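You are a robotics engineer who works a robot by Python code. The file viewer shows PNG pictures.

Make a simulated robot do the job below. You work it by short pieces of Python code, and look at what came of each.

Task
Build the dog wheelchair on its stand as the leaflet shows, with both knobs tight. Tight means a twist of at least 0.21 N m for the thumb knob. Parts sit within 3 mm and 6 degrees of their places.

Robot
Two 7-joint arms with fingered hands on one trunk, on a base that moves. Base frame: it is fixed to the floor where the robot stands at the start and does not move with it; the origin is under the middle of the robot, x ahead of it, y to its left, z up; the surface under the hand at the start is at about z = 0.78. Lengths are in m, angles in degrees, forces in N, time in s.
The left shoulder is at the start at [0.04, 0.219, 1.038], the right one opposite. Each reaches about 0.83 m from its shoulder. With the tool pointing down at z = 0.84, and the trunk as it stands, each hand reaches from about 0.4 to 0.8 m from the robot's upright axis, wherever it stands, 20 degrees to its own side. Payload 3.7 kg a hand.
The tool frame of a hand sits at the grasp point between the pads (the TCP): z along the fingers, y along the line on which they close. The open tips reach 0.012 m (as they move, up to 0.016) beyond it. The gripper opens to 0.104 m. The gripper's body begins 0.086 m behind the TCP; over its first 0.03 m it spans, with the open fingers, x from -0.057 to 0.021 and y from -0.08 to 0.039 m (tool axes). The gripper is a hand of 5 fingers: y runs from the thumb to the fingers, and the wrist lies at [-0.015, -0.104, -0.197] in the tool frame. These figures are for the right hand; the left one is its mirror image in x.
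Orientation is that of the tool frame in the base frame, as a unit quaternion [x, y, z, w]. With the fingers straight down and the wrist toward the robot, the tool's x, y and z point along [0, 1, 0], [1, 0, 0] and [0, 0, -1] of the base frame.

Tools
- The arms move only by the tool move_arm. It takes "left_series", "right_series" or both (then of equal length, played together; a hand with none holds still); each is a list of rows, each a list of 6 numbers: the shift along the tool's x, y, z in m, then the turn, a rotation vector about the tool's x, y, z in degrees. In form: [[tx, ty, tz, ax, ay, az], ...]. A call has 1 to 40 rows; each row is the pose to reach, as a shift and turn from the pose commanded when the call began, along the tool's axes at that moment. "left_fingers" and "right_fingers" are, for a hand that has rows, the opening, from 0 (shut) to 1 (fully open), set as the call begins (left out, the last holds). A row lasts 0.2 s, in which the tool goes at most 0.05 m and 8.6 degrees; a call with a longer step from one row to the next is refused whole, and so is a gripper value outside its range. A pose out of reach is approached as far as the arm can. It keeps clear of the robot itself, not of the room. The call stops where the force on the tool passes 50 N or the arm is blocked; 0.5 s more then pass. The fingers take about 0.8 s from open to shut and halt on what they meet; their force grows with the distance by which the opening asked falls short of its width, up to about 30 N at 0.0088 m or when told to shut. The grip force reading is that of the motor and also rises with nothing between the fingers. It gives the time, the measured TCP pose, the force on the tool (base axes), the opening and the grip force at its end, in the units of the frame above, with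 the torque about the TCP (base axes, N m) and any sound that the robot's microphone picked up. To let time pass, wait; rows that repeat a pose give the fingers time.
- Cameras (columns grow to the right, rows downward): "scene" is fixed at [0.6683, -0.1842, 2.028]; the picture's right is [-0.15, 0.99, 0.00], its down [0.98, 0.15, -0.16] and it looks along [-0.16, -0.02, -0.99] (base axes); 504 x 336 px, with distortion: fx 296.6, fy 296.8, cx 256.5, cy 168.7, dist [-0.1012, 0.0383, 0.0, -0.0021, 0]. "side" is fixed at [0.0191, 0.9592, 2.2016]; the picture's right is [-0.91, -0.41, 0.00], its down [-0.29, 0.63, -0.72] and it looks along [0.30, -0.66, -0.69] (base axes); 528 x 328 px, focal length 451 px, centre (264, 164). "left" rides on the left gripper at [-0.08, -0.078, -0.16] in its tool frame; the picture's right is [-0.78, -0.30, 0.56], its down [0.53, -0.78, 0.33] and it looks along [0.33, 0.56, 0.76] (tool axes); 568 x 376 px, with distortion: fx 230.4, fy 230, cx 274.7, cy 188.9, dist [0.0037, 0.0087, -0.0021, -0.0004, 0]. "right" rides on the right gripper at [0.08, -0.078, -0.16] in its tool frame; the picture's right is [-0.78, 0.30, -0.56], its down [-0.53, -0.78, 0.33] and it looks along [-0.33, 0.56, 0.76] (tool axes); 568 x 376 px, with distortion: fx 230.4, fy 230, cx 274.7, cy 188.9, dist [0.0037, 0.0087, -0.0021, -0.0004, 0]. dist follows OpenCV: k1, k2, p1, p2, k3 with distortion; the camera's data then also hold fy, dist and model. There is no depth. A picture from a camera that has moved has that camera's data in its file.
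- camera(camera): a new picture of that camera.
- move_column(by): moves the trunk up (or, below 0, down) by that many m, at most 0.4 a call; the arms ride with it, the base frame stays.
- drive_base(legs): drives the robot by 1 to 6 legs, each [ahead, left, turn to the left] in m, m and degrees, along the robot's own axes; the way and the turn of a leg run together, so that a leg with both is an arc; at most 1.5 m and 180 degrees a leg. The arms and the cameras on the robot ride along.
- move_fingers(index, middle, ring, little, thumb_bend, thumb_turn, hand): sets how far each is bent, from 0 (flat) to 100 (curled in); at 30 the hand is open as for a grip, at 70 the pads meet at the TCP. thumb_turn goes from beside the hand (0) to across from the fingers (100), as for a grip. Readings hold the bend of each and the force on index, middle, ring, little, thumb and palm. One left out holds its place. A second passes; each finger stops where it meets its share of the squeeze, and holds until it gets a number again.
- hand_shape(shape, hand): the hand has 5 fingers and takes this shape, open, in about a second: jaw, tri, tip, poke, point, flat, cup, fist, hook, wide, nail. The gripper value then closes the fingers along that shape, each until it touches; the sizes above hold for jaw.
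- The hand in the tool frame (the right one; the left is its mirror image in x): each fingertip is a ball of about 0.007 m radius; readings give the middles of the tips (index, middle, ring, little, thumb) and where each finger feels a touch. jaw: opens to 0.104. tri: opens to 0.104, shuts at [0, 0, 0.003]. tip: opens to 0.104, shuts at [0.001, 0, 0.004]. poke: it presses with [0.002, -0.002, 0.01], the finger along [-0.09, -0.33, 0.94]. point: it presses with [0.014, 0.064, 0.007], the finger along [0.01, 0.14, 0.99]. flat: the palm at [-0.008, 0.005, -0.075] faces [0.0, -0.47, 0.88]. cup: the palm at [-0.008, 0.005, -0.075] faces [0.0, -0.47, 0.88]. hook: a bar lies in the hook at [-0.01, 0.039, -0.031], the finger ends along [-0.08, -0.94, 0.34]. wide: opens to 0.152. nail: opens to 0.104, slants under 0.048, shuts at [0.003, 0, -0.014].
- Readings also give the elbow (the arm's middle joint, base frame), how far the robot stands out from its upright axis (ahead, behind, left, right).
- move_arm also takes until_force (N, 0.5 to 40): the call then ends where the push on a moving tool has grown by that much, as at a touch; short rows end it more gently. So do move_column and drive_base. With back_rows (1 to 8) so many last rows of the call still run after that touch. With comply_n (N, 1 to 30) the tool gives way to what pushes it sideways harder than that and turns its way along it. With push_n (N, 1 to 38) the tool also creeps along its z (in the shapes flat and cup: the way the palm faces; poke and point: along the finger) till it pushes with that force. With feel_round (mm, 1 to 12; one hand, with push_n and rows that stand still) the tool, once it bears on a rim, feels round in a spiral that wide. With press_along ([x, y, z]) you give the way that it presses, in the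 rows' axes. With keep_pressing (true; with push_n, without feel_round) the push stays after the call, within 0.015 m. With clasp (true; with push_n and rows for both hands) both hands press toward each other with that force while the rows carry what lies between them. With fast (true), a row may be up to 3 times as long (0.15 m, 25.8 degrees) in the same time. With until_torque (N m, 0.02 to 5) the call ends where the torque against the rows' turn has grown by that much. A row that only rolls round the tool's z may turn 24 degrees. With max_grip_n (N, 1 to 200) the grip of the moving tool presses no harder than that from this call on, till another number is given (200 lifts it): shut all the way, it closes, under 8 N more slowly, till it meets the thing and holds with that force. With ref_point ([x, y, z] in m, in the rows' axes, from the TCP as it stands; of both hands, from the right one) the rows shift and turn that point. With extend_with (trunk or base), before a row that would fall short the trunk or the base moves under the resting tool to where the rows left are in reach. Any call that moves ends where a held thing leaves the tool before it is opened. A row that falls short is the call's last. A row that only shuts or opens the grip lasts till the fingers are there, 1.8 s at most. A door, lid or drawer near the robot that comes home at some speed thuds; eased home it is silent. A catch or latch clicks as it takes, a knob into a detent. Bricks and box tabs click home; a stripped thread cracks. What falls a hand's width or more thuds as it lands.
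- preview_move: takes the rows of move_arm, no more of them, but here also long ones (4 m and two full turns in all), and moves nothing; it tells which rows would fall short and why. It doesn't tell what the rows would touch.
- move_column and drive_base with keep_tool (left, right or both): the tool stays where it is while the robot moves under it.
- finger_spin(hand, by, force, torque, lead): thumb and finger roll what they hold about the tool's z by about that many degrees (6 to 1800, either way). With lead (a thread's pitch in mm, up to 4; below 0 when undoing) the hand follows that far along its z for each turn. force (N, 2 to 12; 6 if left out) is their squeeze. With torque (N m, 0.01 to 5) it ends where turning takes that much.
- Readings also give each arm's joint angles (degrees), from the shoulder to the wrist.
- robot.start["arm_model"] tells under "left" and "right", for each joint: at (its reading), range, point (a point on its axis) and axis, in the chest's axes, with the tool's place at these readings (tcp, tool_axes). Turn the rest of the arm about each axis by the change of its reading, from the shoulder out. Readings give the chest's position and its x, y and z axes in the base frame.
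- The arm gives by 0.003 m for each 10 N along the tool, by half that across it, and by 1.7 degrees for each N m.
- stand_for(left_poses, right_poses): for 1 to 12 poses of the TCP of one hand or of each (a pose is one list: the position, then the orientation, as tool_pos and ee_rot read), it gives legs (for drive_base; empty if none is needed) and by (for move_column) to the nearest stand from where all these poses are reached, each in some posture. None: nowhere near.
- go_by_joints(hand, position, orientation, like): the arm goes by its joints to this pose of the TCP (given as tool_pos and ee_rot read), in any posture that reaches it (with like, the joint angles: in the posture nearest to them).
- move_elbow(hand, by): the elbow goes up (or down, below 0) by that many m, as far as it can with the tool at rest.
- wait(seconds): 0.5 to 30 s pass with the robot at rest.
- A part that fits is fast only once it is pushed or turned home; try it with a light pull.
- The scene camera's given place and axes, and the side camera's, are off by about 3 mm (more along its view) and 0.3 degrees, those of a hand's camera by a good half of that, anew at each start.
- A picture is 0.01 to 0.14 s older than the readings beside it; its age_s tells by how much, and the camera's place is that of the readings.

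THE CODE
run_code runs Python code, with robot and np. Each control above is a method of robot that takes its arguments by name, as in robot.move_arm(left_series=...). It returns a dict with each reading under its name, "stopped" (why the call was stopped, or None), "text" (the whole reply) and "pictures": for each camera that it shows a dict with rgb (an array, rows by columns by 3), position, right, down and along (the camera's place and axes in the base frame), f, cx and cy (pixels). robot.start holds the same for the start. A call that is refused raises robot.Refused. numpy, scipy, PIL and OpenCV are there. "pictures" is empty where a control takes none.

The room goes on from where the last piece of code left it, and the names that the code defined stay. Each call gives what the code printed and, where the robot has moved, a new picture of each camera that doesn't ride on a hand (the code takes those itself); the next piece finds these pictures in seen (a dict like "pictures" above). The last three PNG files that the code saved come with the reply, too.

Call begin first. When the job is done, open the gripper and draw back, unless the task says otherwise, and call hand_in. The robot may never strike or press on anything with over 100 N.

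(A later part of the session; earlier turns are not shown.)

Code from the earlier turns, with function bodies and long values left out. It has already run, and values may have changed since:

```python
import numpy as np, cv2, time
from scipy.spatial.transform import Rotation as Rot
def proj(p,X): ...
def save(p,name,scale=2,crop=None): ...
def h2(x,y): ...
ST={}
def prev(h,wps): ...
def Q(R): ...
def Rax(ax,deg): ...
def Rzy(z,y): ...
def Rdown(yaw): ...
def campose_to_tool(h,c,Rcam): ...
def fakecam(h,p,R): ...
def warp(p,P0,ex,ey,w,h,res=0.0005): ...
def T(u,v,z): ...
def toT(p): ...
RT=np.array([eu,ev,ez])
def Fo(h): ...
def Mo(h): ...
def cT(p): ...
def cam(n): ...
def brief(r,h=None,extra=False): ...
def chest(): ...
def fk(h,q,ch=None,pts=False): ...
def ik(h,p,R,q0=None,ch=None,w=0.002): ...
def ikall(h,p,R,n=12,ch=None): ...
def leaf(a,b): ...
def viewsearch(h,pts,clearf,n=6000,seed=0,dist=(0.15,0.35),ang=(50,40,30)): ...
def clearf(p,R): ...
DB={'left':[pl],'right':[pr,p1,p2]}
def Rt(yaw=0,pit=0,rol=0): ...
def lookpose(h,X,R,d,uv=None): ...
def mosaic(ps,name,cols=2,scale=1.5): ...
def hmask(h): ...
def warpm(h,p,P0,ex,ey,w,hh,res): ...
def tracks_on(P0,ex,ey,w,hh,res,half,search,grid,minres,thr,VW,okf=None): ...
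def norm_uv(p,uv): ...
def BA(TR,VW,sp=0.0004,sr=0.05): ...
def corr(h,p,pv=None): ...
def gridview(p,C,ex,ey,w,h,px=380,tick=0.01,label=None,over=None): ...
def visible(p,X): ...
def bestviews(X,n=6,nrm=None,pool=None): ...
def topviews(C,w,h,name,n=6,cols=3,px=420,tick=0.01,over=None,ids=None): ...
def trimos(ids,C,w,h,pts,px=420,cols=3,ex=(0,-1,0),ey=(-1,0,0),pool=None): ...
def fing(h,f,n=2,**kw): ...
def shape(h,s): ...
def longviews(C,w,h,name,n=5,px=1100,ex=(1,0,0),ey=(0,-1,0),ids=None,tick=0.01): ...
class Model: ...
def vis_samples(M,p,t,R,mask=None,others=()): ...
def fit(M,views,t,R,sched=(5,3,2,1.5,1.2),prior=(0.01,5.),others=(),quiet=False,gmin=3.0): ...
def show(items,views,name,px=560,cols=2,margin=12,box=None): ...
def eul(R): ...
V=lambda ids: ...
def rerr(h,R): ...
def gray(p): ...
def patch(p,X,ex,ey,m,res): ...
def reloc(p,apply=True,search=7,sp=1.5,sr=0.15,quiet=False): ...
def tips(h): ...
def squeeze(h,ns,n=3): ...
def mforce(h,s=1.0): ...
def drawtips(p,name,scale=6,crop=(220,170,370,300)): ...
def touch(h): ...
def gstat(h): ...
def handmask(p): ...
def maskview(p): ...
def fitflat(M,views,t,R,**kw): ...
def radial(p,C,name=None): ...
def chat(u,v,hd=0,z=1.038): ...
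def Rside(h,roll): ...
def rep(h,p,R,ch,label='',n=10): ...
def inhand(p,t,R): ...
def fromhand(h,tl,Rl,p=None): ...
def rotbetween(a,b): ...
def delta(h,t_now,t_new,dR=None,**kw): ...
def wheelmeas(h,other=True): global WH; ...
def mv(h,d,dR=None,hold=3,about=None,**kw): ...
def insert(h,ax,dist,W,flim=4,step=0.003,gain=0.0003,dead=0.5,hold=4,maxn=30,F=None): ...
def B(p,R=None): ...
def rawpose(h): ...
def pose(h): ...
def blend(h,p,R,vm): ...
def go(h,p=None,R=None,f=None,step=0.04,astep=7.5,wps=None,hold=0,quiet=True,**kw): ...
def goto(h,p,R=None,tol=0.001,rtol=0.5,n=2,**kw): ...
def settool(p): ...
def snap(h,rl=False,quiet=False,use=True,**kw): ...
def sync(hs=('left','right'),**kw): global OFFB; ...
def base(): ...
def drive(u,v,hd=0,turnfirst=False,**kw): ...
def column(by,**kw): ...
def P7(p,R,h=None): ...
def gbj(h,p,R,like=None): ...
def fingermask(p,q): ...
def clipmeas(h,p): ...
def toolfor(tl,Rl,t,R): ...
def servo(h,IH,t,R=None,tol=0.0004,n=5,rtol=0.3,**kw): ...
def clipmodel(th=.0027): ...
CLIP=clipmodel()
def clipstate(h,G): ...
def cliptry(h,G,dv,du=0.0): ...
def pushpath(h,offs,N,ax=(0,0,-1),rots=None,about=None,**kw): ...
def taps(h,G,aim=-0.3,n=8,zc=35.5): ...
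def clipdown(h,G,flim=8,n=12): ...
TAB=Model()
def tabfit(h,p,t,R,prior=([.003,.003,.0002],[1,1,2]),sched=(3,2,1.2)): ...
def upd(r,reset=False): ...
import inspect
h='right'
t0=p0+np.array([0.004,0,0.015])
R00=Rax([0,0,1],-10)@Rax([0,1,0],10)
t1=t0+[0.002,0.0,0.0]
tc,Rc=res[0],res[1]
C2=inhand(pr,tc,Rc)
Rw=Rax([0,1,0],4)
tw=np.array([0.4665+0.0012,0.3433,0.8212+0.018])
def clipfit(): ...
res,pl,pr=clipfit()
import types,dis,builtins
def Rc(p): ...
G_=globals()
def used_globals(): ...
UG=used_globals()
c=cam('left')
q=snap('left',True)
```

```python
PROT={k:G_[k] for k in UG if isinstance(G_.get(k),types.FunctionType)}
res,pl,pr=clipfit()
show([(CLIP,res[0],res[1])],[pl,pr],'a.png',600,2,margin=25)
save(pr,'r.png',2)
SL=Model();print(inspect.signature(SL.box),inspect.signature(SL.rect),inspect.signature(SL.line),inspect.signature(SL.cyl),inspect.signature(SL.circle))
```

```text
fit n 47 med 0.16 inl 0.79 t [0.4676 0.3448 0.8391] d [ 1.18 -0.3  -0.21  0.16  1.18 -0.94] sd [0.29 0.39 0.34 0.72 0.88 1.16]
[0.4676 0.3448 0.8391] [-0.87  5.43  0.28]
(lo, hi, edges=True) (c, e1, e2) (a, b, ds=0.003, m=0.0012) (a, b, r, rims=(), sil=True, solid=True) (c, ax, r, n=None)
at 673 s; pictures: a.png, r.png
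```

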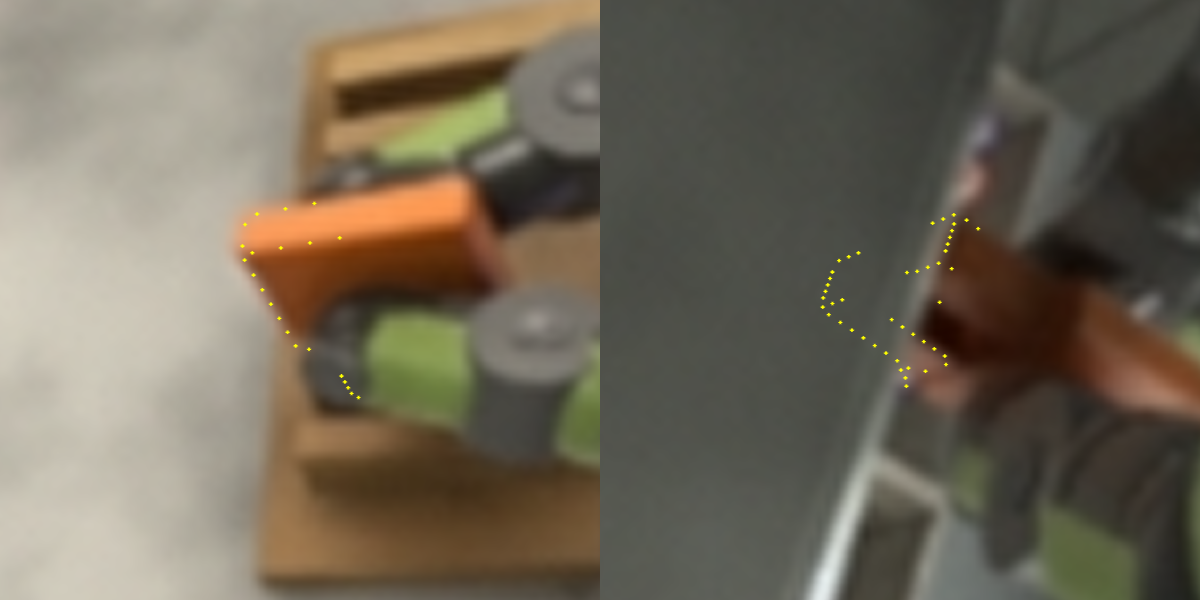

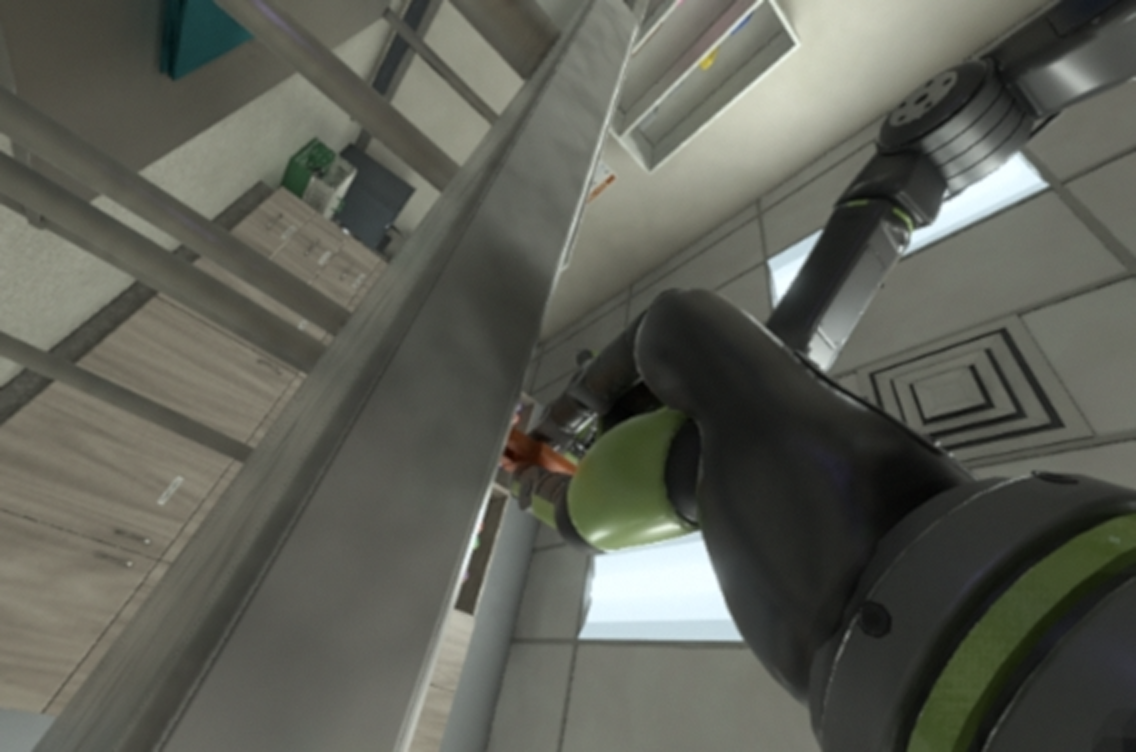

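```python
F0=mv(h,[0,-0.0014,-0.003],hold=4);print(F0.round(2))
res,pl,pr=clipfit()
for i in range(8):
    F=mv(h,[0,0,-0.002],hold=4);print(i,pose(h)[0],F.round(2),ST['right_finger forces'])
    if F[2]-F0[2]>1.0: break
res,pl,pr=clipfit()
show([(CLIP,res[0],res[1])],[pl,pr],'a.png',600,2,margin=25)
```

```text
[-0.27 -0.34 -0.07]
fit n 34 med 0.14 inl 0.82 t [0.4675 0.3433 0.837 ] d [ 0.39 -0.63  0.48 -0.41  1.11 -0.45] sd [0.26 0.37 0.32 0.74 0.83 1.32]
[0.4675 0.3433 0.837 ] [-0.42  5.38 -0.36]
0 [0.4627 0.3425 0.8195] [-0.18  0.04  0.07] [6.2, 0.1, 0.1, 0.1, 6.2, 0.0]
1 [0.4627 0.3425 0.8177] [-0.23  0.2   1.46] [6.6, 0.0, 0.0, 0.0, 6.4, 0.0]
fit n 19 med 0.12 inl 0.89 t [0.4666 0.3428 0.8326] d [-0.92  0.14  0.6  -0.77  0.89 -0.41] sd [0.29 0.41 0.69 1.27 1.23 1.69]
[0.4666 0.3428 0.8326] [-0.38  5.1  -0.62]
at 676 s; pictures: scene, side, a.png
```

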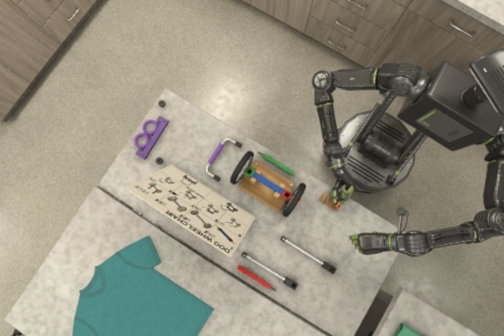

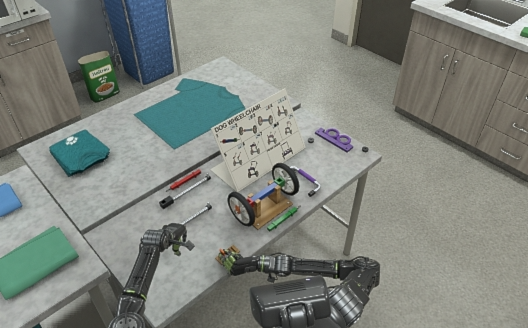

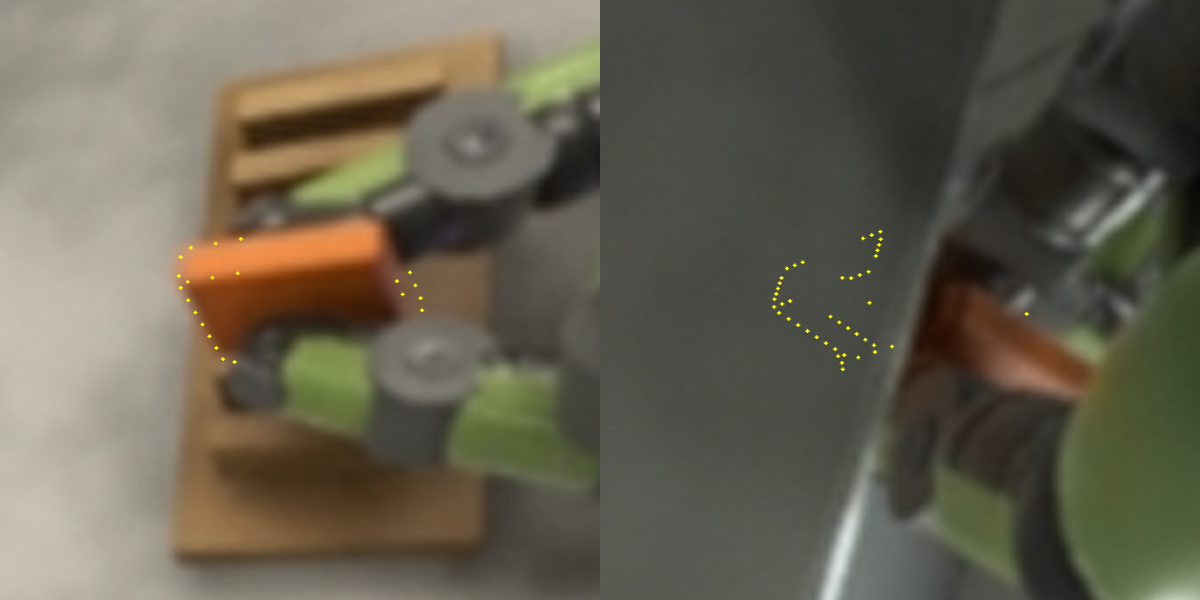

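```python
F=mv(h,[0,0,0.003],hold=3)
cands=[q for q in DB['left'] if q.get('dx') is not None and np.linalg.norm(q['position']-[0.428,0.4871,1.0416])<0.004]
print(len(cands))
q0=cands[1]
ims=[gridview(q0,np.array([0.4665,0.3433,0.796]),np.array([0,-1,0.]),np.array([-1,0,0.]),0.04,0.05,500,0.002)]
vs=bestviews(np.array([0.4665,0.3433,0.796])) if False else None
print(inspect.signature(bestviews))
mosaic(ims,'a.png',1,1)
```

```text
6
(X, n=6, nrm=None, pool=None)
at 677 s; pictures: scene, side, a.png
```

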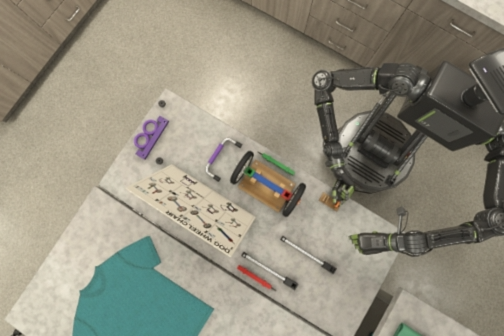

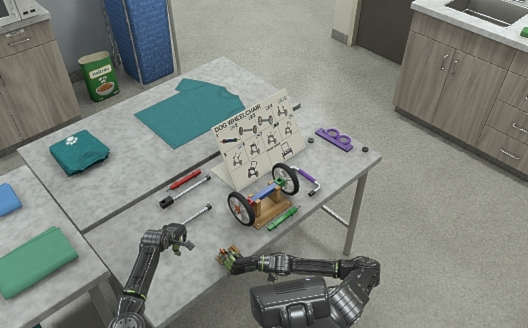

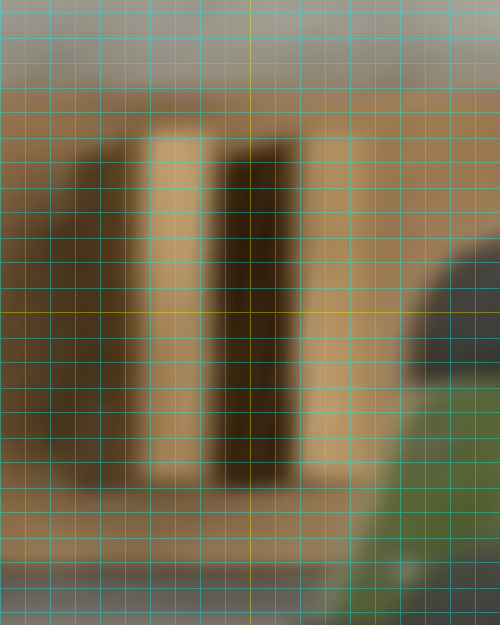

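```python
z_block=0.8177
cur=0.0
for off in [-0.0008,0.0008,-0.0016,0.0016,0.0,-0.0024,0.0024]:
    zc=pose(h)[0][2]
    mv(h,[0,off-cur,z_block+0.0032-zc],hold=2);cur=off
    F=mv(h,[0,0,-0.0037],hold=4,step=0.002)
    print(off,pose(h)[0],F.round(2))
    if F[2]<0.7:
        F=mv(h,[0,0,-0.0015],hold=4,step=0.002);print('   deeper',pose(h)[0],F.round(2))
        if F[2]<1.0: print('IN');break
res,pl,pr=clipfit()
show([(CLIP,res[0],res[1])],[pl,pr],'a.png',600,2,margin=25)
```

```text
-0.0008 [0.4629 0.3408 0.817 ] [-0.83  0.28  2.19]
0.0008 [0.4632 0.3422 0.8176] [-0.42  0.35  1.86]
-0.0016 [0.4632 0.3399 0.8173] [-0.64  0.31  2.27]
0.0016 [0.4636 0.343  0.8173] [-0.57  0.03  2.55]
0.0 [0.4635 0.3417 0.8171] [0.1  0.1  0.32]
   deeper [0.4634 0.3418 0.8158] [0.81 0.82 2.85]
-0.0024 [0.4632 0.3393 0.8173] [-0.78  0.61  2.53]
0.0024 [0.4632 0.3443 0.8174] [-0.72  0.13  2.12]
fit n 22 med 0.23 inl 0.73 t [0.4659 0.3461 0.8326] d [ 0.1  -0.25 -0.62  0.07 -0.09 -0.23] sd [0.43 1.04 1.49 1.27 1.19 1.85]
[0.4659 0.3461 0.8326] [-0.24  3.72 -0.03]
at 693 s; pictures: scene, side, a.png
```

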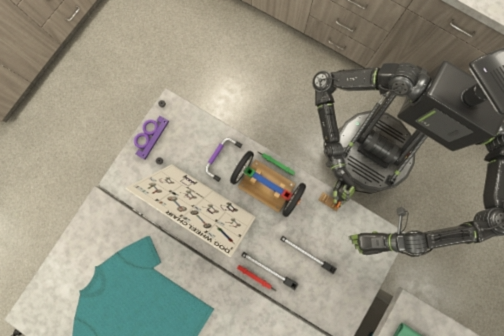

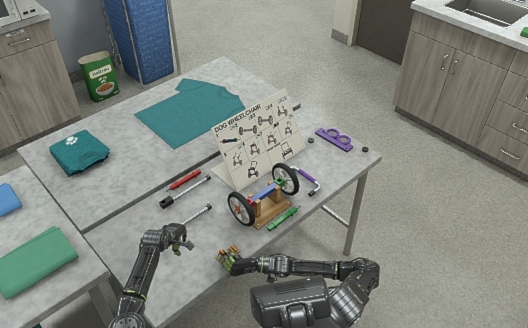

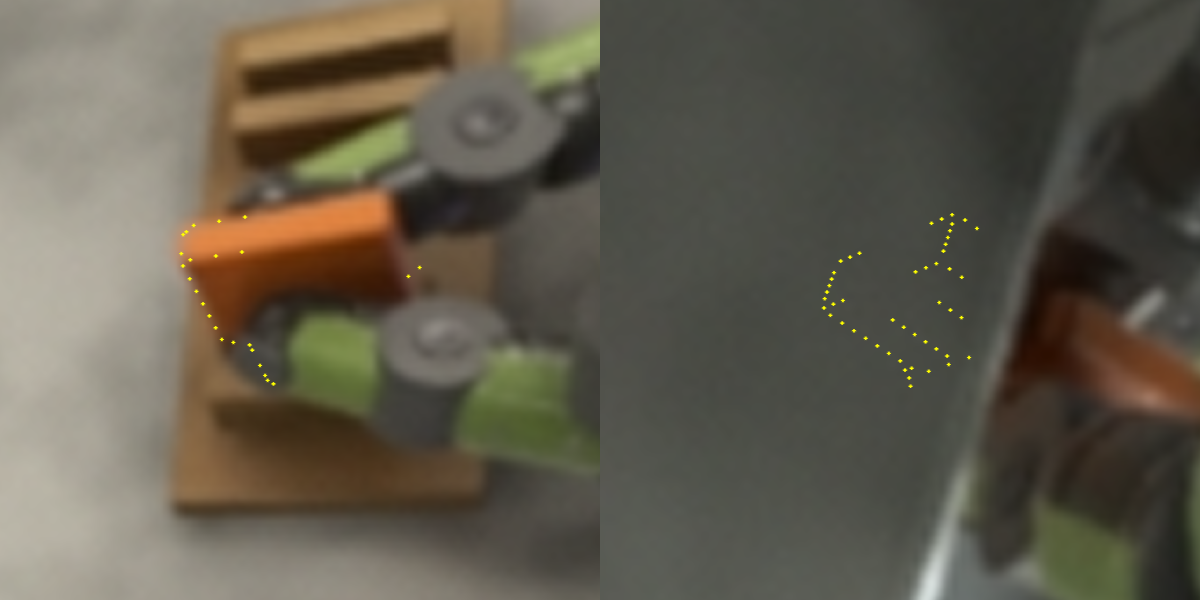

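```python
mv(h,[0,-0.0024,0.004],hold=2)
res,pl,pr=clipfit()
t_=res[0]
mosaic([gridview(pl,t_,np.array([0,-1,0.]),np.array([-1,0,0.]),0.03,0.04,500,0.002)],'a.png',1,1)
print(pose(h)[0],eul(pose(h)[1]))
```

```text
fit n 35 med 0.12 inl 0.69 t [0.4667 0.3431 0.8349] d [ 1.04 -0.41  0.77 -0.42  1.58 -0.21] sd [0.3  0.47 0.47 1.09 1.   1.54]
[0.4667 0.3431 0.8349] [-0.31  5.53 -0.54]
[0.4619 0.3425 0.8206] [21.09 85.16 15.23]
at 694 s; pictures: scene, side, a.png
```

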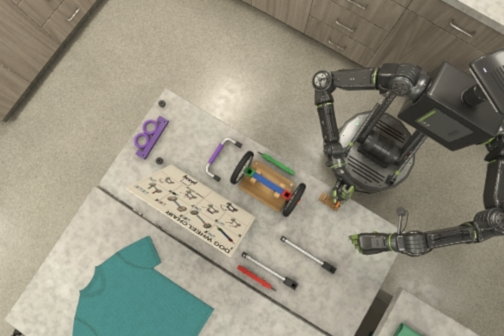

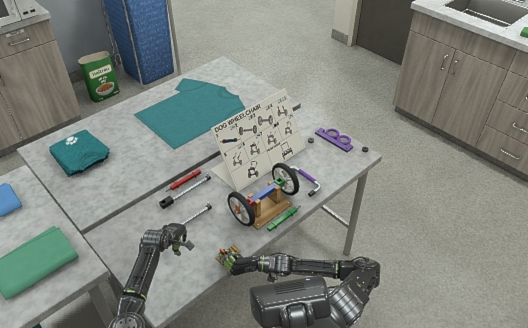

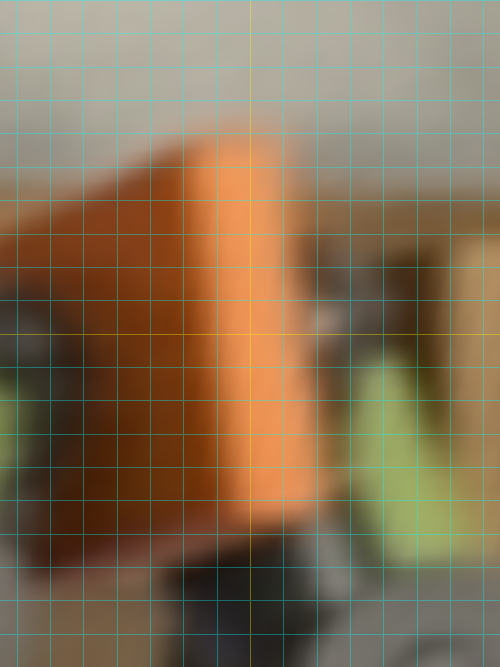

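```python
mv(h,[0,0,0.02],hold=2)
pl=snap('left',True,quiet=True); pr=snap('right')
t,R=fromhand('right',*C2,p=pr)
m=pl['mask'].copy()
# mask only the index finger in the left view
tp,tR=pr['tool']
X=tp+tR@pr['tips'][0]
for k in range(6):
    uv=proj(pl,X-tR[:,2]*0.005*k+tR[:,1]*0.002*k)[0];cv2.circle(m,(int(uv[0]),int(uv[1])),9,0,-1)
pl['mask']=m
for dy in [0,3]:
  for dp in [0,4]:
    res=fit(CLIP,[pl,pr],t+[0.001,0,0],Rax([0,0,1],dy)@Rax([0,1,0],dp)@R,sched=(2,1.5,1.2,1.2),prior=(0.003,6.0));print(eul(res[1]))
show([(CLIP,res[0],res[1])],[pl,pr],'a.png',700,2,margin=12)
```

```text
fit n 77 med 0.16 inl 0.78 t [0.4665 0.3427 0.8551] d [-0.14 -0.3   0.42  0.02  0.98  3.85] sd [0.2  0.17 0.19 0.31 0.74 0.72]
[ 3.8   4.92 -0.04]
fit n 78 med 0.17 inl 0.76 t [0.4666 0.3426 0.855 ] d [-0.02 -0.36  0.33  0.17 -2.59  3.82] sd [0.2  0.17 0.18 0.32 0.72 0.72]
[ 3.78  5.35 -0.01]
fit n 74 med 0.17 inl 0.78 t [0.4665 0.3427 0.8551] d [-0.16 -0.26  0.48  0.05  0.85  1.06] sd [0.2  0.18 0.19 0.32 0.74 0.75]
[4.01 4.79 0.01]
fit n 80 med 0.19 inl 0.74 t [0.4666 0.3426 0.855 ] d [-0.07 -0.36  0.33  0.26 -2.67  0.95] sd [0.2  0.17 0.18 0.33 0.72 0.72]
[3.91 5.26 0.  ]
at 695 s; pictures: scene, side, a.png
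```

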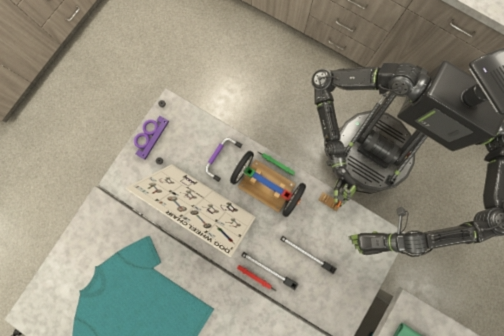

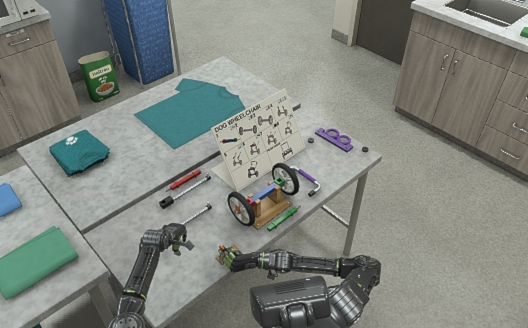

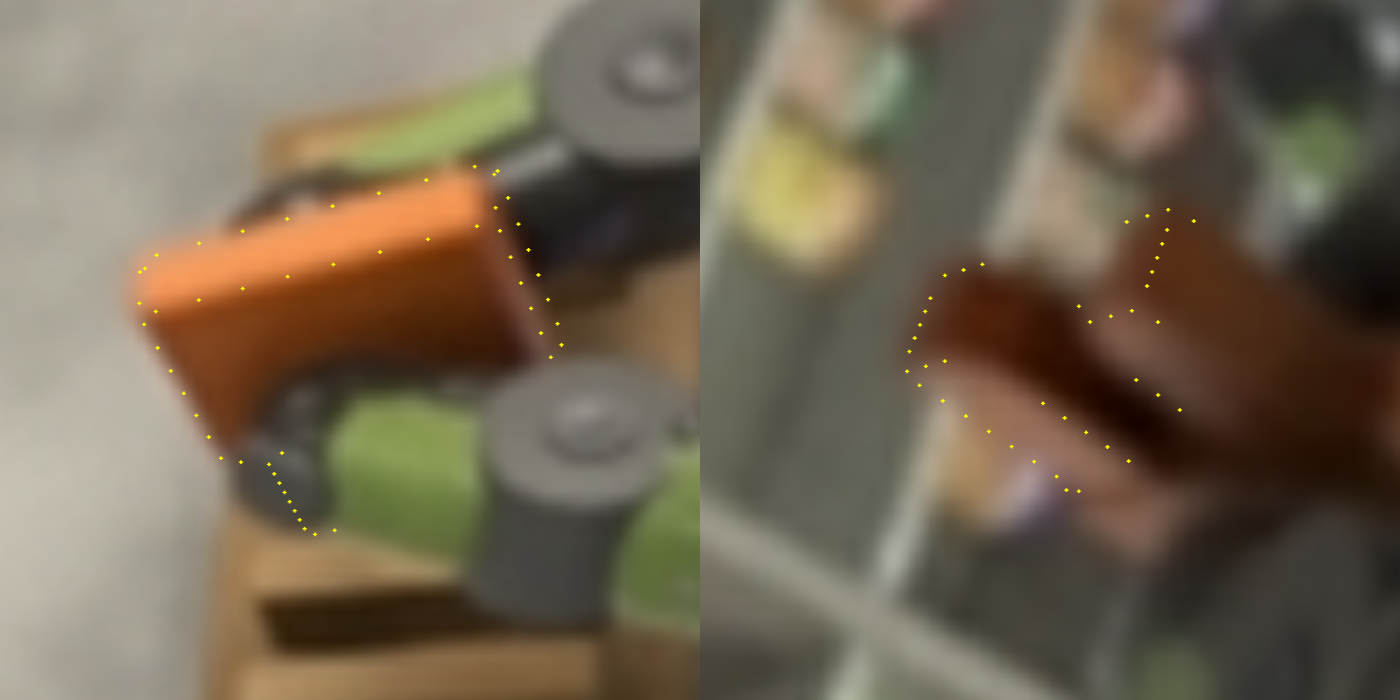

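```python
tc=res[0];Rk=res[1]
C2=inhand(pr,tc,Rk)
r=delta(h,tc,np.array([0.4675,0.3431,0.836]),Rax([0,0,1],-4.2),hold=3)
res,pl,pr=clipfit()
cur=0.0
for off in [0,0.0006,-0.0006,0.0012,-0.0012,0.0003,-0.0003]:
    zc=pose(h)[0][2]
    mv(h,[0,off-cur,z_block+0.0032-zc],hold=2);cur=off
    F=mv(h,[0,0,-0.0037],hold=4,step=0.002)
    print(off,pose(h)[0],F.round(2))
    if F[2]<0.9:
        F=mv(h,[0,0,-0.0018],hold=4,step=0.002);print('   deeper',pose(h)[0],F.round(2))
        if F[2]<1.2: print('IN');break
res,pl,pr=clipfit()
show([(CLIP,res[0],res[1])],[pl,pr],'a.png',600,2,margin=25)
```

```text
fit n 31 med 0.13 inl 0.9 t [0.4694 0.343  0.8361] d [-0.41 -0.42 -0.69 -0.56 -0.22  0.37] sd [0.29 0.42 0.41 0.96 0.94 1.42]
[0.4694 0.343  0.8361] [ 0.14  5.15 -0.32]
0 [0.4636 0.343  0.8175] [-0.42  0.07  0.68]
   deeper [0.4641 0.3429 0.8161] [-0.74  0.15  3.35]
0.0006 [0.464  0.3435 0.8174] [-0.63 -0.09  2.21]
-0.0006 [0.4641 0.3422 0.8173] [-0.68  0.39  2.54]
0.0012 [0.4644 0.344  0.8172] [-0.59  0.69  2.24]
-0.0012 [0.4646 0.3419 0.8173] [-0.46  0.72  1.74]
0.0003 [0.4647 0.3433 0.8169] [ 0.85 -0.26  2.22]
-0.0003 [0.4647 0.3425 0.8171] [-0.18 -0.36  0.22]
   deeper [0.4647 0.3422 0.8152] [ 0.    0.07 -0.15]
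IN
fit n 20 med 0.14 inl 0.95 t [0.4689 0.3422 0.8301] d [-1.38 -0.58 -0.79 -0.07 -0.19 -0.3 ] sd [0.33 0.55 0.57 1.71 1.17 1.9 ]
[0.4689 0.3422 0.8301] [-0.45  5.26  0.1 ]
at 714 s; pictures: scene, side, a.png
```

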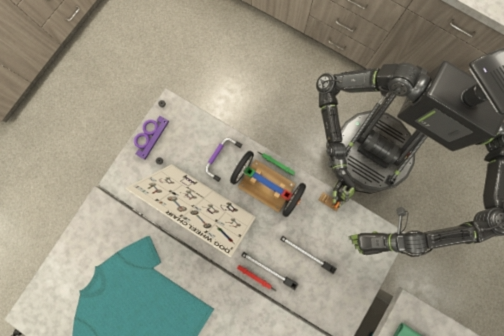

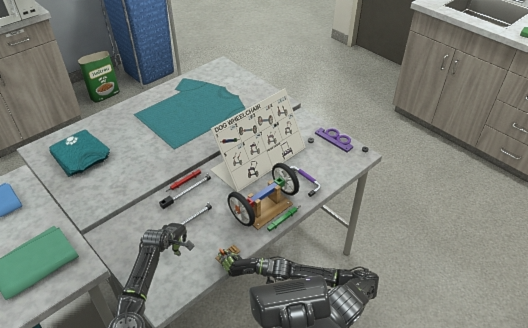

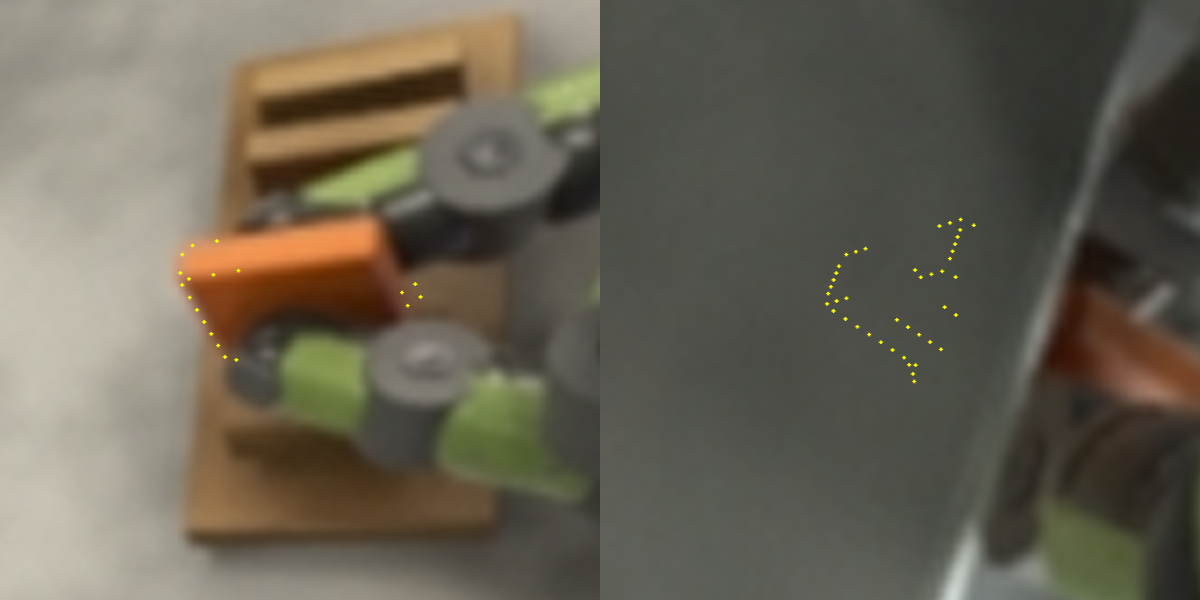

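```python
for i in range(7):
    F=mv(h,[0,0,-0.0015]+np.clip(F*[1,1,0]*0.0003,-0.0004,0.0004),hold=4);print(i,pose(h)[0],F.round(2),ST['right_finger forces'])
    if F[2]>1.2: break
res,pl,pr=clipfit()
show([(CLIP,res[0],res[1])],[pl,pr],'a.png',600,2,margin=25)
```

```text
0 [0.4642 0.3423 0.8137] [ 0.06  0.09 -0.09] [6.1, 0.1, 0.1, 0.0, 6.2, 0.1]
1 [0.4642 0.3423 0.8121] [ 0.07 -0.18 -0.2 ] [6.1, 0.0, 0.0, 0.1, 6.2, 0.0]
2 [0.4642 0.3424 0.8105] [-0.04 -0.29 -0.05] [6.1, 0.0, 0.0, 0.1, 6.2, 0.0]
3 [0.4642 0.3427 0.809 ] [-0.28 -0.08  0.28] [6.6, 0.2, 0.0, 0.0, 6.5, 0.0]
4 [0.4643 0.3426 0.8073] [-0.23  0.08  0.42] [6.4, 0.1, 0.1, 0.0, 6.5, 0.1]
5 [0.4643 0.3424 0.806 ] [-0.51  0.2   1.71] [6.5, 0.0, 0.1, 0.1, 6.3, 0.1]
fit n 21 med 0.19 inl 0.76 t [0.4661 0.3427 0.8222] d [-2.19  1.12 -0.2  -0.03 -1.46 -0.83] sd [0.33 0.51 0.73 1.32 1.26 1.64]
[0.4661 0.3427 0.8222] [-0.92  3.96  0.22]
at 721 s; pictures: scene, side, a.png
```

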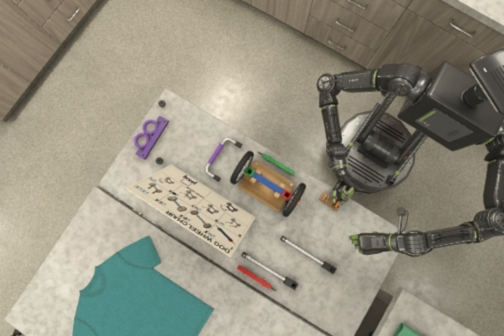

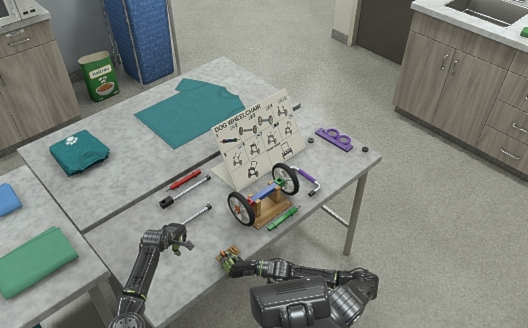

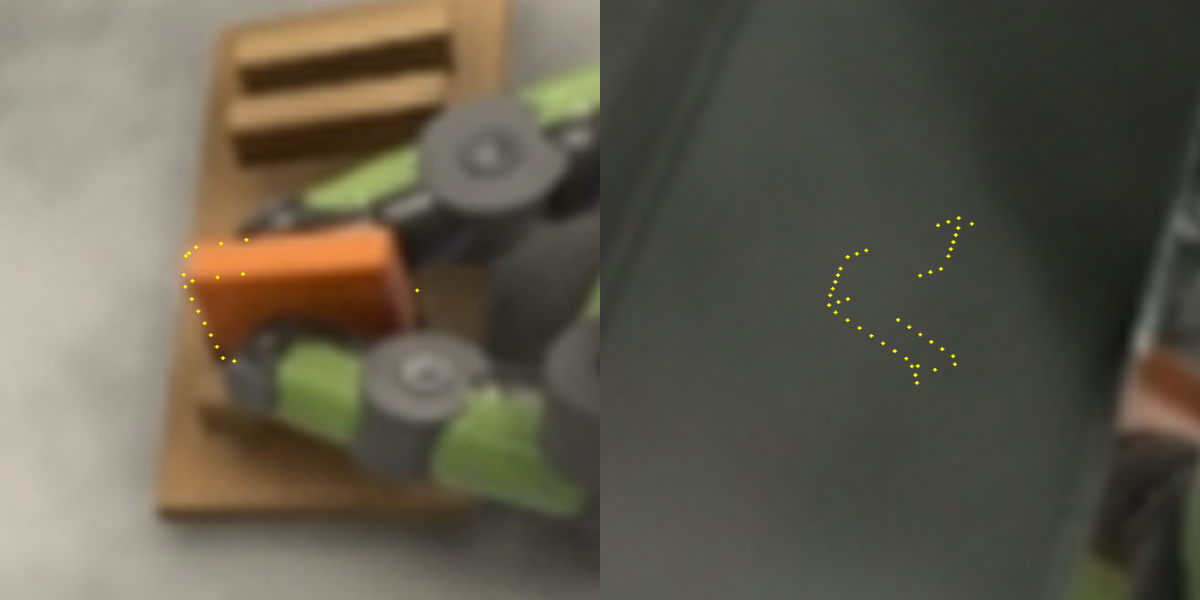

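```python
mv(h,[0,0,0.0007],hold=1)
fing(h,0.1,3);gstat(h);fing(h,0.28,2)
p0,R0=pose(h)
r=go(h,wps=[(p0+[-0.004,0,0.03],R0),(p0+[-0.02,0,0.13],R0)],step=0.012,hold=1);gstat(h)
pl=snap('left',True)
res=fit(TAB,[pl],np.array([0.4665,0.343,0.8212]),np.eye(3),sched=(3,2,1.2),prior=([.003,.003,.0002],[1,1,2]))
show([(CLIP,res[0],res[1])],[pl],'a.png',600,1,margin=25)
print(eul(res[1]),ST['right_joint angles'] if 'right_joint angles' in ST else [ST[k] for k in ST if 'joint' in k])
```

```text
right t 723.0 z 0.8071 gap 0.0084 ff [0.1, 0.1, 0.1, 0.0, 0.0] tips [[1, 12, 3], [-7, -4, -52], [0, -12, 4]] touch None F [0.9 0.3 0.1] M [ 0.01  0.01 -0.01] 
right t 727.0 z 0.9367 gap 0.0267 ff [0.0, 0.0, 0.0, 0.0, 0.0] tips [[0, 21, 4], [-9, -4, -47], [-1, -22, 3]] touch None F [0.3 0.  0.1] M [-0.04  0.02  0.  ] 
reloc left n 19 med 0.25 dx [-0.9  -0.13 -0.95 -0.    0.03 -0.06]
fit n 47 med 0.2 inl 0.74 t [0.4649 0.3421 0.8212] d [-1.57 -0.88  0.    0.   -0.17 -0.54] sd [0.17 0.19 0.2  0.59 0.67 0.97]
[-0.54 -0.17  0.  ] [16.0, 51.3, -20.9, 129.1, 39.6, -18.2, -73.2]
at 727 s; pictures: scene, side, a.png
```

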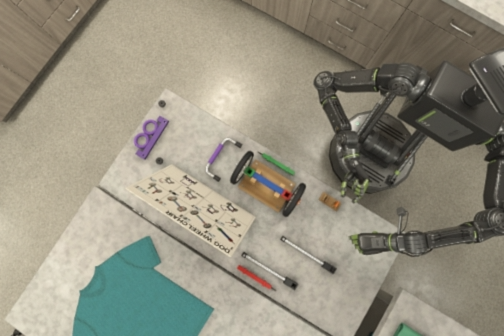

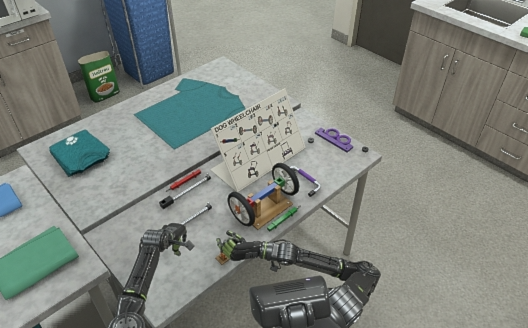

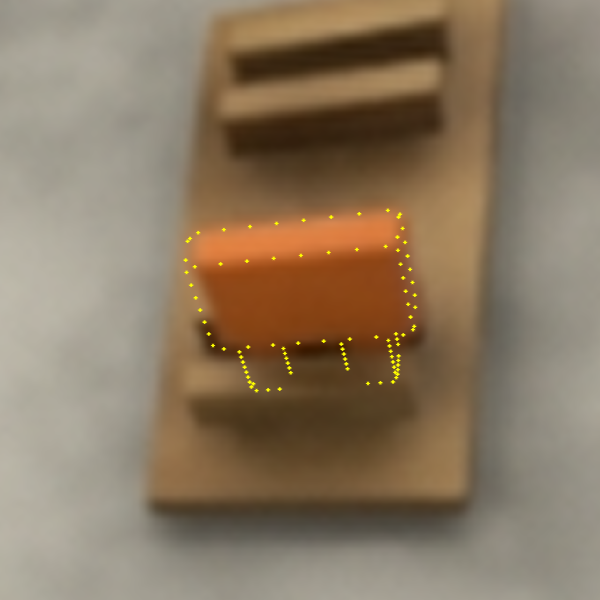

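```python
CT=res[0].copy()
import linecache
print([k for k,v in G_.items() if isinstance(v,types.FunctionType)])
ks=[k for k in linecache.cache if k.startswith('code')];print(ks)
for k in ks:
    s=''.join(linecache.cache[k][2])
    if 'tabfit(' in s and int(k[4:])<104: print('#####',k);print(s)
```

```text
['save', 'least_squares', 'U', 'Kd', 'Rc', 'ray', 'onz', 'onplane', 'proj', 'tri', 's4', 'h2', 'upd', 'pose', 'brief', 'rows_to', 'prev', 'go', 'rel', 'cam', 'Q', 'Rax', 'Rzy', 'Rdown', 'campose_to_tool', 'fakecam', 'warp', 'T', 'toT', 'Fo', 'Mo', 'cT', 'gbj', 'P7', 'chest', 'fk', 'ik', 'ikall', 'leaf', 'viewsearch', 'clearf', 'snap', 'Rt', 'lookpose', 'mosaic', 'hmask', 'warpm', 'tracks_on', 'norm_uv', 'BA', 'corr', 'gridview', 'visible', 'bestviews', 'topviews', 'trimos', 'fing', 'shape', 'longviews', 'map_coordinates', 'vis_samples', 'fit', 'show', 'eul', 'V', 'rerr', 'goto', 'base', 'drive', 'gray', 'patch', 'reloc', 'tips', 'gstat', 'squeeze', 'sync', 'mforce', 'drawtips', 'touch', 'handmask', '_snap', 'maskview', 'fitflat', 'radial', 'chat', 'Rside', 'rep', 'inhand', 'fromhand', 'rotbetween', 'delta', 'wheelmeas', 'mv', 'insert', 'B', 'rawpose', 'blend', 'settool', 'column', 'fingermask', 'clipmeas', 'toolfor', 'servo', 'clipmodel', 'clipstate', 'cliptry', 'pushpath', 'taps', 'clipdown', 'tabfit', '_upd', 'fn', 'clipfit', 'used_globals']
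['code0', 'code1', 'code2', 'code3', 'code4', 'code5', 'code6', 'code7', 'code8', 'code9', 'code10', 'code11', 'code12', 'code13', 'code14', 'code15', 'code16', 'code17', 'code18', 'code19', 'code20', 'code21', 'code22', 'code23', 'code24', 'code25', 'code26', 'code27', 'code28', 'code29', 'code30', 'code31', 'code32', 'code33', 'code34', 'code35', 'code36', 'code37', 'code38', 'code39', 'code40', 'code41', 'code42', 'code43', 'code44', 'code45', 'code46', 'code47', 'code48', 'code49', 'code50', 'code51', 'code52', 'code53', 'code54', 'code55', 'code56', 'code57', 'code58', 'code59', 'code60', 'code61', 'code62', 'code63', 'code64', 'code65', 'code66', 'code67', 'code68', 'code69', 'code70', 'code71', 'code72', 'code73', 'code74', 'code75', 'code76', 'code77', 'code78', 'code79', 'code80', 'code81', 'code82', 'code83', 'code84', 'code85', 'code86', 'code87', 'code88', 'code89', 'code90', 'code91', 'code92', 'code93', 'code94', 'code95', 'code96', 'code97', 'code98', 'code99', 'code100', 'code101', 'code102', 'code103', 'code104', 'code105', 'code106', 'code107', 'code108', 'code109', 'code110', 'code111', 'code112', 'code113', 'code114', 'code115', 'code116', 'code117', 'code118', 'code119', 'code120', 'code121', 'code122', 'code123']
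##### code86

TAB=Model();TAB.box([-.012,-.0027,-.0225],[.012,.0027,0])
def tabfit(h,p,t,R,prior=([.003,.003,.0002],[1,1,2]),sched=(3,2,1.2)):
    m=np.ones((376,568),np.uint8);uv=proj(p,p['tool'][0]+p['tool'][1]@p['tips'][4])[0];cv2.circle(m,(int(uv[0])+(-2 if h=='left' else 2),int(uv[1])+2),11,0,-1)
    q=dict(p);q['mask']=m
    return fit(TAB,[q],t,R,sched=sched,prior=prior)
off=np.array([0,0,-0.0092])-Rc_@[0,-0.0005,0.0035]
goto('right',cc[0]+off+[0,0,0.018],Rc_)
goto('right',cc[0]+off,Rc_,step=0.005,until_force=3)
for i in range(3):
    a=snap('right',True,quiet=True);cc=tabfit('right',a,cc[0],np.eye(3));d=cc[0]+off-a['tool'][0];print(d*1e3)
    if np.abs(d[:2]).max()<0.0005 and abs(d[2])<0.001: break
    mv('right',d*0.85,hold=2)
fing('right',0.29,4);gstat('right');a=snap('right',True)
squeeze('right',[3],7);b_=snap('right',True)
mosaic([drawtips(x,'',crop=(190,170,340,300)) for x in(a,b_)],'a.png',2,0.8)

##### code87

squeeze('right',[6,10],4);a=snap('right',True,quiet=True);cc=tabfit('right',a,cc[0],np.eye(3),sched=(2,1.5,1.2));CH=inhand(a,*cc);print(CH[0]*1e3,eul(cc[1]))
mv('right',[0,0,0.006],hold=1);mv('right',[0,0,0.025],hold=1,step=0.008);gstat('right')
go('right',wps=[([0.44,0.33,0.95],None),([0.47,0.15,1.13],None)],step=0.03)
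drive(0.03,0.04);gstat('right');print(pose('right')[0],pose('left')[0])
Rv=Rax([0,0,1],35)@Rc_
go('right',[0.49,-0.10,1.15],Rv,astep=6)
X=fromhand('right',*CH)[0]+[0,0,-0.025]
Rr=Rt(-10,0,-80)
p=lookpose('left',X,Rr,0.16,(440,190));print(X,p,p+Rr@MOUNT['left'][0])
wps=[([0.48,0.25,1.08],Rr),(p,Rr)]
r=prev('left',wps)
at 727 s; pictures: none, as the robot has not moved
```

```python
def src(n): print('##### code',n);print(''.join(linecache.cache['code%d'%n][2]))
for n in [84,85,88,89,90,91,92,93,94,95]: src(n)
```

```text
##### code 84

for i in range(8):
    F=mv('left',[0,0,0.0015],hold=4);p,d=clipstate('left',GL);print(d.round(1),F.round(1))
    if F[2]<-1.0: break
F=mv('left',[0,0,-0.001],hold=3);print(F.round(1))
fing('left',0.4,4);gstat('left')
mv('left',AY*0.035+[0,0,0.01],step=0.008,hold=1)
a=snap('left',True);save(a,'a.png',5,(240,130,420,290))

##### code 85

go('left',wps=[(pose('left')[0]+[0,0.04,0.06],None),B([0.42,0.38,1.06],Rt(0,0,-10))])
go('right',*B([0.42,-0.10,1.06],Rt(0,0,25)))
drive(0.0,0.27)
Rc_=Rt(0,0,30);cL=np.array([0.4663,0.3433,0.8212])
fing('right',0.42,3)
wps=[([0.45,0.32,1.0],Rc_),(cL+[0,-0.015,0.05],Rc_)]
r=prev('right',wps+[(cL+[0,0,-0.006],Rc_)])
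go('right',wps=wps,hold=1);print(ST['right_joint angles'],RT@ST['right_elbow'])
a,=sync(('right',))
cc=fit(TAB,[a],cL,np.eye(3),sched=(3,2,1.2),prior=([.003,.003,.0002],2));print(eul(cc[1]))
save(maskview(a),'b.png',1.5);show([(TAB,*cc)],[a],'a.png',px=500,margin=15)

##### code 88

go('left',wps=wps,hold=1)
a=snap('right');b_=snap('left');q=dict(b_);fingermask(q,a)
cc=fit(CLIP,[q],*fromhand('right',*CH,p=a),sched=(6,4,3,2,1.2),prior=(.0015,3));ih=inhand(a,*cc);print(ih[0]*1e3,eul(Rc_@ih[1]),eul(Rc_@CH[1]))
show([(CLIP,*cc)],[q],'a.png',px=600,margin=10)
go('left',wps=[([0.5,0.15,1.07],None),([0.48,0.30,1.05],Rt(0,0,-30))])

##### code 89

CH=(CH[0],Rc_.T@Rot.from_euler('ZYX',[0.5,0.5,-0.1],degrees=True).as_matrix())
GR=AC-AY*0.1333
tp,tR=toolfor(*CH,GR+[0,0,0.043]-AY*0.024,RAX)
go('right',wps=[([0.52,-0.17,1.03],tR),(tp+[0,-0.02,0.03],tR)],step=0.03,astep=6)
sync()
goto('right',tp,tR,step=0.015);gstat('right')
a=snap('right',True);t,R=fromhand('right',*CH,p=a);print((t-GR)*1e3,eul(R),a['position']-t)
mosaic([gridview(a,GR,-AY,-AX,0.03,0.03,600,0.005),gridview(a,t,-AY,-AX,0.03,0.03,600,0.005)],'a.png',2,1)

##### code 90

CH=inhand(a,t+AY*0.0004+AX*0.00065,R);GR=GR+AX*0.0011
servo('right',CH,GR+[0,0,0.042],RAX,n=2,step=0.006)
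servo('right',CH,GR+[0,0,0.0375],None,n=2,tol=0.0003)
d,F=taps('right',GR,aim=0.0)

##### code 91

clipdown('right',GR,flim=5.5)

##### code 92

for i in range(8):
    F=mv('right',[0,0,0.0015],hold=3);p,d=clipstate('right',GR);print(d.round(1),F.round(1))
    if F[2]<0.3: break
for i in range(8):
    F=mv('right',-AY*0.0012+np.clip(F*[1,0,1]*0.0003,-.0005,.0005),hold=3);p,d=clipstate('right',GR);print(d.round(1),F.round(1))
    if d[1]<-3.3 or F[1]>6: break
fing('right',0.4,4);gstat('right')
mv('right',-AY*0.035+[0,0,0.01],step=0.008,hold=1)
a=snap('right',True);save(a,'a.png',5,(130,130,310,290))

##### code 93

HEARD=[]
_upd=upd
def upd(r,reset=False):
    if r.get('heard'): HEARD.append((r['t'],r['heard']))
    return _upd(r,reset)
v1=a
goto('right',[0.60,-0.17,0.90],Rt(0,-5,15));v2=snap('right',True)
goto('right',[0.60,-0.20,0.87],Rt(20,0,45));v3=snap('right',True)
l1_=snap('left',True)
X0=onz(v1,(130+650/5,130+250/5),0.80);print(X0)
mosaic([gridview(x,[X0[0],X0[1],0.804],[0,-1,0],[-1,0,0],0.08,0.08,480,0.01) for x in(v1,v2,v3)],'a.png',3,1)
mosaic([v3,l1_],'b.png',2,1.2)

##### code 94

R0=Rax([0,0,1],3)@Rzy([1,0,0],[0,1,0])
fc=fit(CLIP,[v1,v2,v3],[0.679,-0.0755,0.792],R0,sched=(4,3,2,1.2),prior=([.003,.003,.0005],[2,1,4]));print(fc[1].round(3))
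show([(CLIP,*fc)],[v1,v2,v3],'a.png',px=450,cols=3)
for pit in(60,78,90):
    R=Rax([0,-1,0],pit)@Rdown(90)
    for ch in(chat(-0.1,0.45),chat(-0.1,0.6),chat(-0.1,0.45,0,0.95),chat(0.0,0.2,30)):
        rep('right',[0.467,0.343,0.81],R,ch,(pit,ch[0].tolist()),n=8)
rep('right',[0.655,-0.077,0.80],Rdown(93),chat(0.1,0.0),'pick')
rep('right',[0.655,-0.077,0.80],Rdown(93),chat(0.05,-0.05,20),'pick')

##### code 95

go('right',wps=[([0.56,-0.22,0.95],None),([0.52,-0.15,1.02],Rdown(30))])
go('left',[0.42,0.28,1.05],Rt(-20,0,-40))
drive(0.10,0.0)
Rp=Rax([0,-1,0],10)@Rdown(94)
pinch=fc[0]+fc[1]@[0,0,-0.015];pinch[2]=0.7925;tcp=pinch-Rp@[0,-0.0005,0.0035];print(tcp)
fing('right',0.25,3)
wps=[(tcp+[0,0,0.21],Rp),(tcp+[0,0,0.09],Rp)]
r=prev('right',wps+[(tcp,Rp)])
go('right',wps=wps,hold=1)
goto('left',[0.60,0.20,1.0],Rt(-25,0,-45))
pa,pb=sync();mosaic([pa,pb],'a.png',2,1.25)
at 727 s; pictures: none, as the robot has not moved
```

```python
go('left',wps=[([0.53,0.50,1.0],None),([0.42,0.74,1.08],Rt(-10,0,-10))],step=0.03)
wps=[([0.42,0.36,1.03],Rax([0,-1,0],70)@Rdown(80)),([0.42,0.39,1.05],Rt(20,20,20)),([0.40,0.41,1.06],Rt(0,0,25))]
x=prev('right',wps)
if 'every row' in x['text']:
    go('right',wps=wps,step=0.03);print(ST['right_joint angles'])
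    drive(0.0,0.27)
    Rc_=Rt(0,0,30);cL=CT.copy()
    fing('right',0.42,3)
    wps=[([0.45,0.32,1.0],Rc_),(cL+[0,-0.015,0.05],Rc_)]
    x=prev('right',wps+[(cL+[0,0,-0.006],Rc_)])
    print(pose('right')[0])
```

```text
every row is in reach
right fingertips at the last pose, as now bent (base frame): [[0.546, 0.218, 1.055], [0.512, 0.201, 1.098], [0.502, 0.185, 1.098], [0.496, 0.174, 1.1], [0.505, 0.235, 1.056]]
[80.3, 29.5, -31.9, 109.8, 67.4, -108.6, 67.6]
base [ 0.0046  0.2637 -0.7   ] 
every row is in reach
right fingertips at the last pose, as now bent (base frame): [[0.588, 0.128, 0.811], [0.545, 0.11, 0.851], [0.535, 0.095, 0.85], [0.529, 0.083, 0.85], [0.535, 0.15, 0.812]]
[0.4709 0.1566 1.0602]
at 740 s; pictures: scene, side
```

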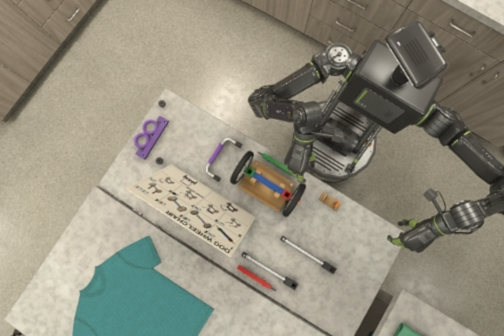

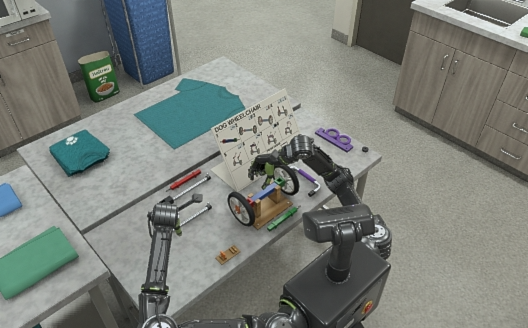

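```python
go('right',wps=wps,hold=1);print(ST['right_joint angles'],RT@ST['right_elbow'])
a,=sync(('right',))
cc=fit(TAB,[a],cL,np.eye(3),sched=(3,2,1.2),prior=([.003,.003,.0002],2));print(eul(cc[1]))
save(maskview(a),'b.png',1.5);show([(TAB,*cc)],[a],'a.png',px=500,margin=15)
```

```text
[64.3, 17.8, -60.7, 114.4, 39.2, -85.9, 87.9] [ 0.3205 -0.0385  0.9029]
reloc right n 31 med 0.18 dx [ 1.09 -0.2  -0.28 -0.02  0.02  0.03]
OFFB [ 1.1 -0.   0.1]
fit n 23 med 0.16 inl 0.91 t [0.4638 0.3417 0.8212] d [-1.12 -0.38 -0.    2.82  0.25 -0.41] sd [0.4  0.19 0.2  1.03 1.98 1.18]
[-0.4   0.26  2.82]
at 742 s; pictures: scene, side, b.png, a.png
```

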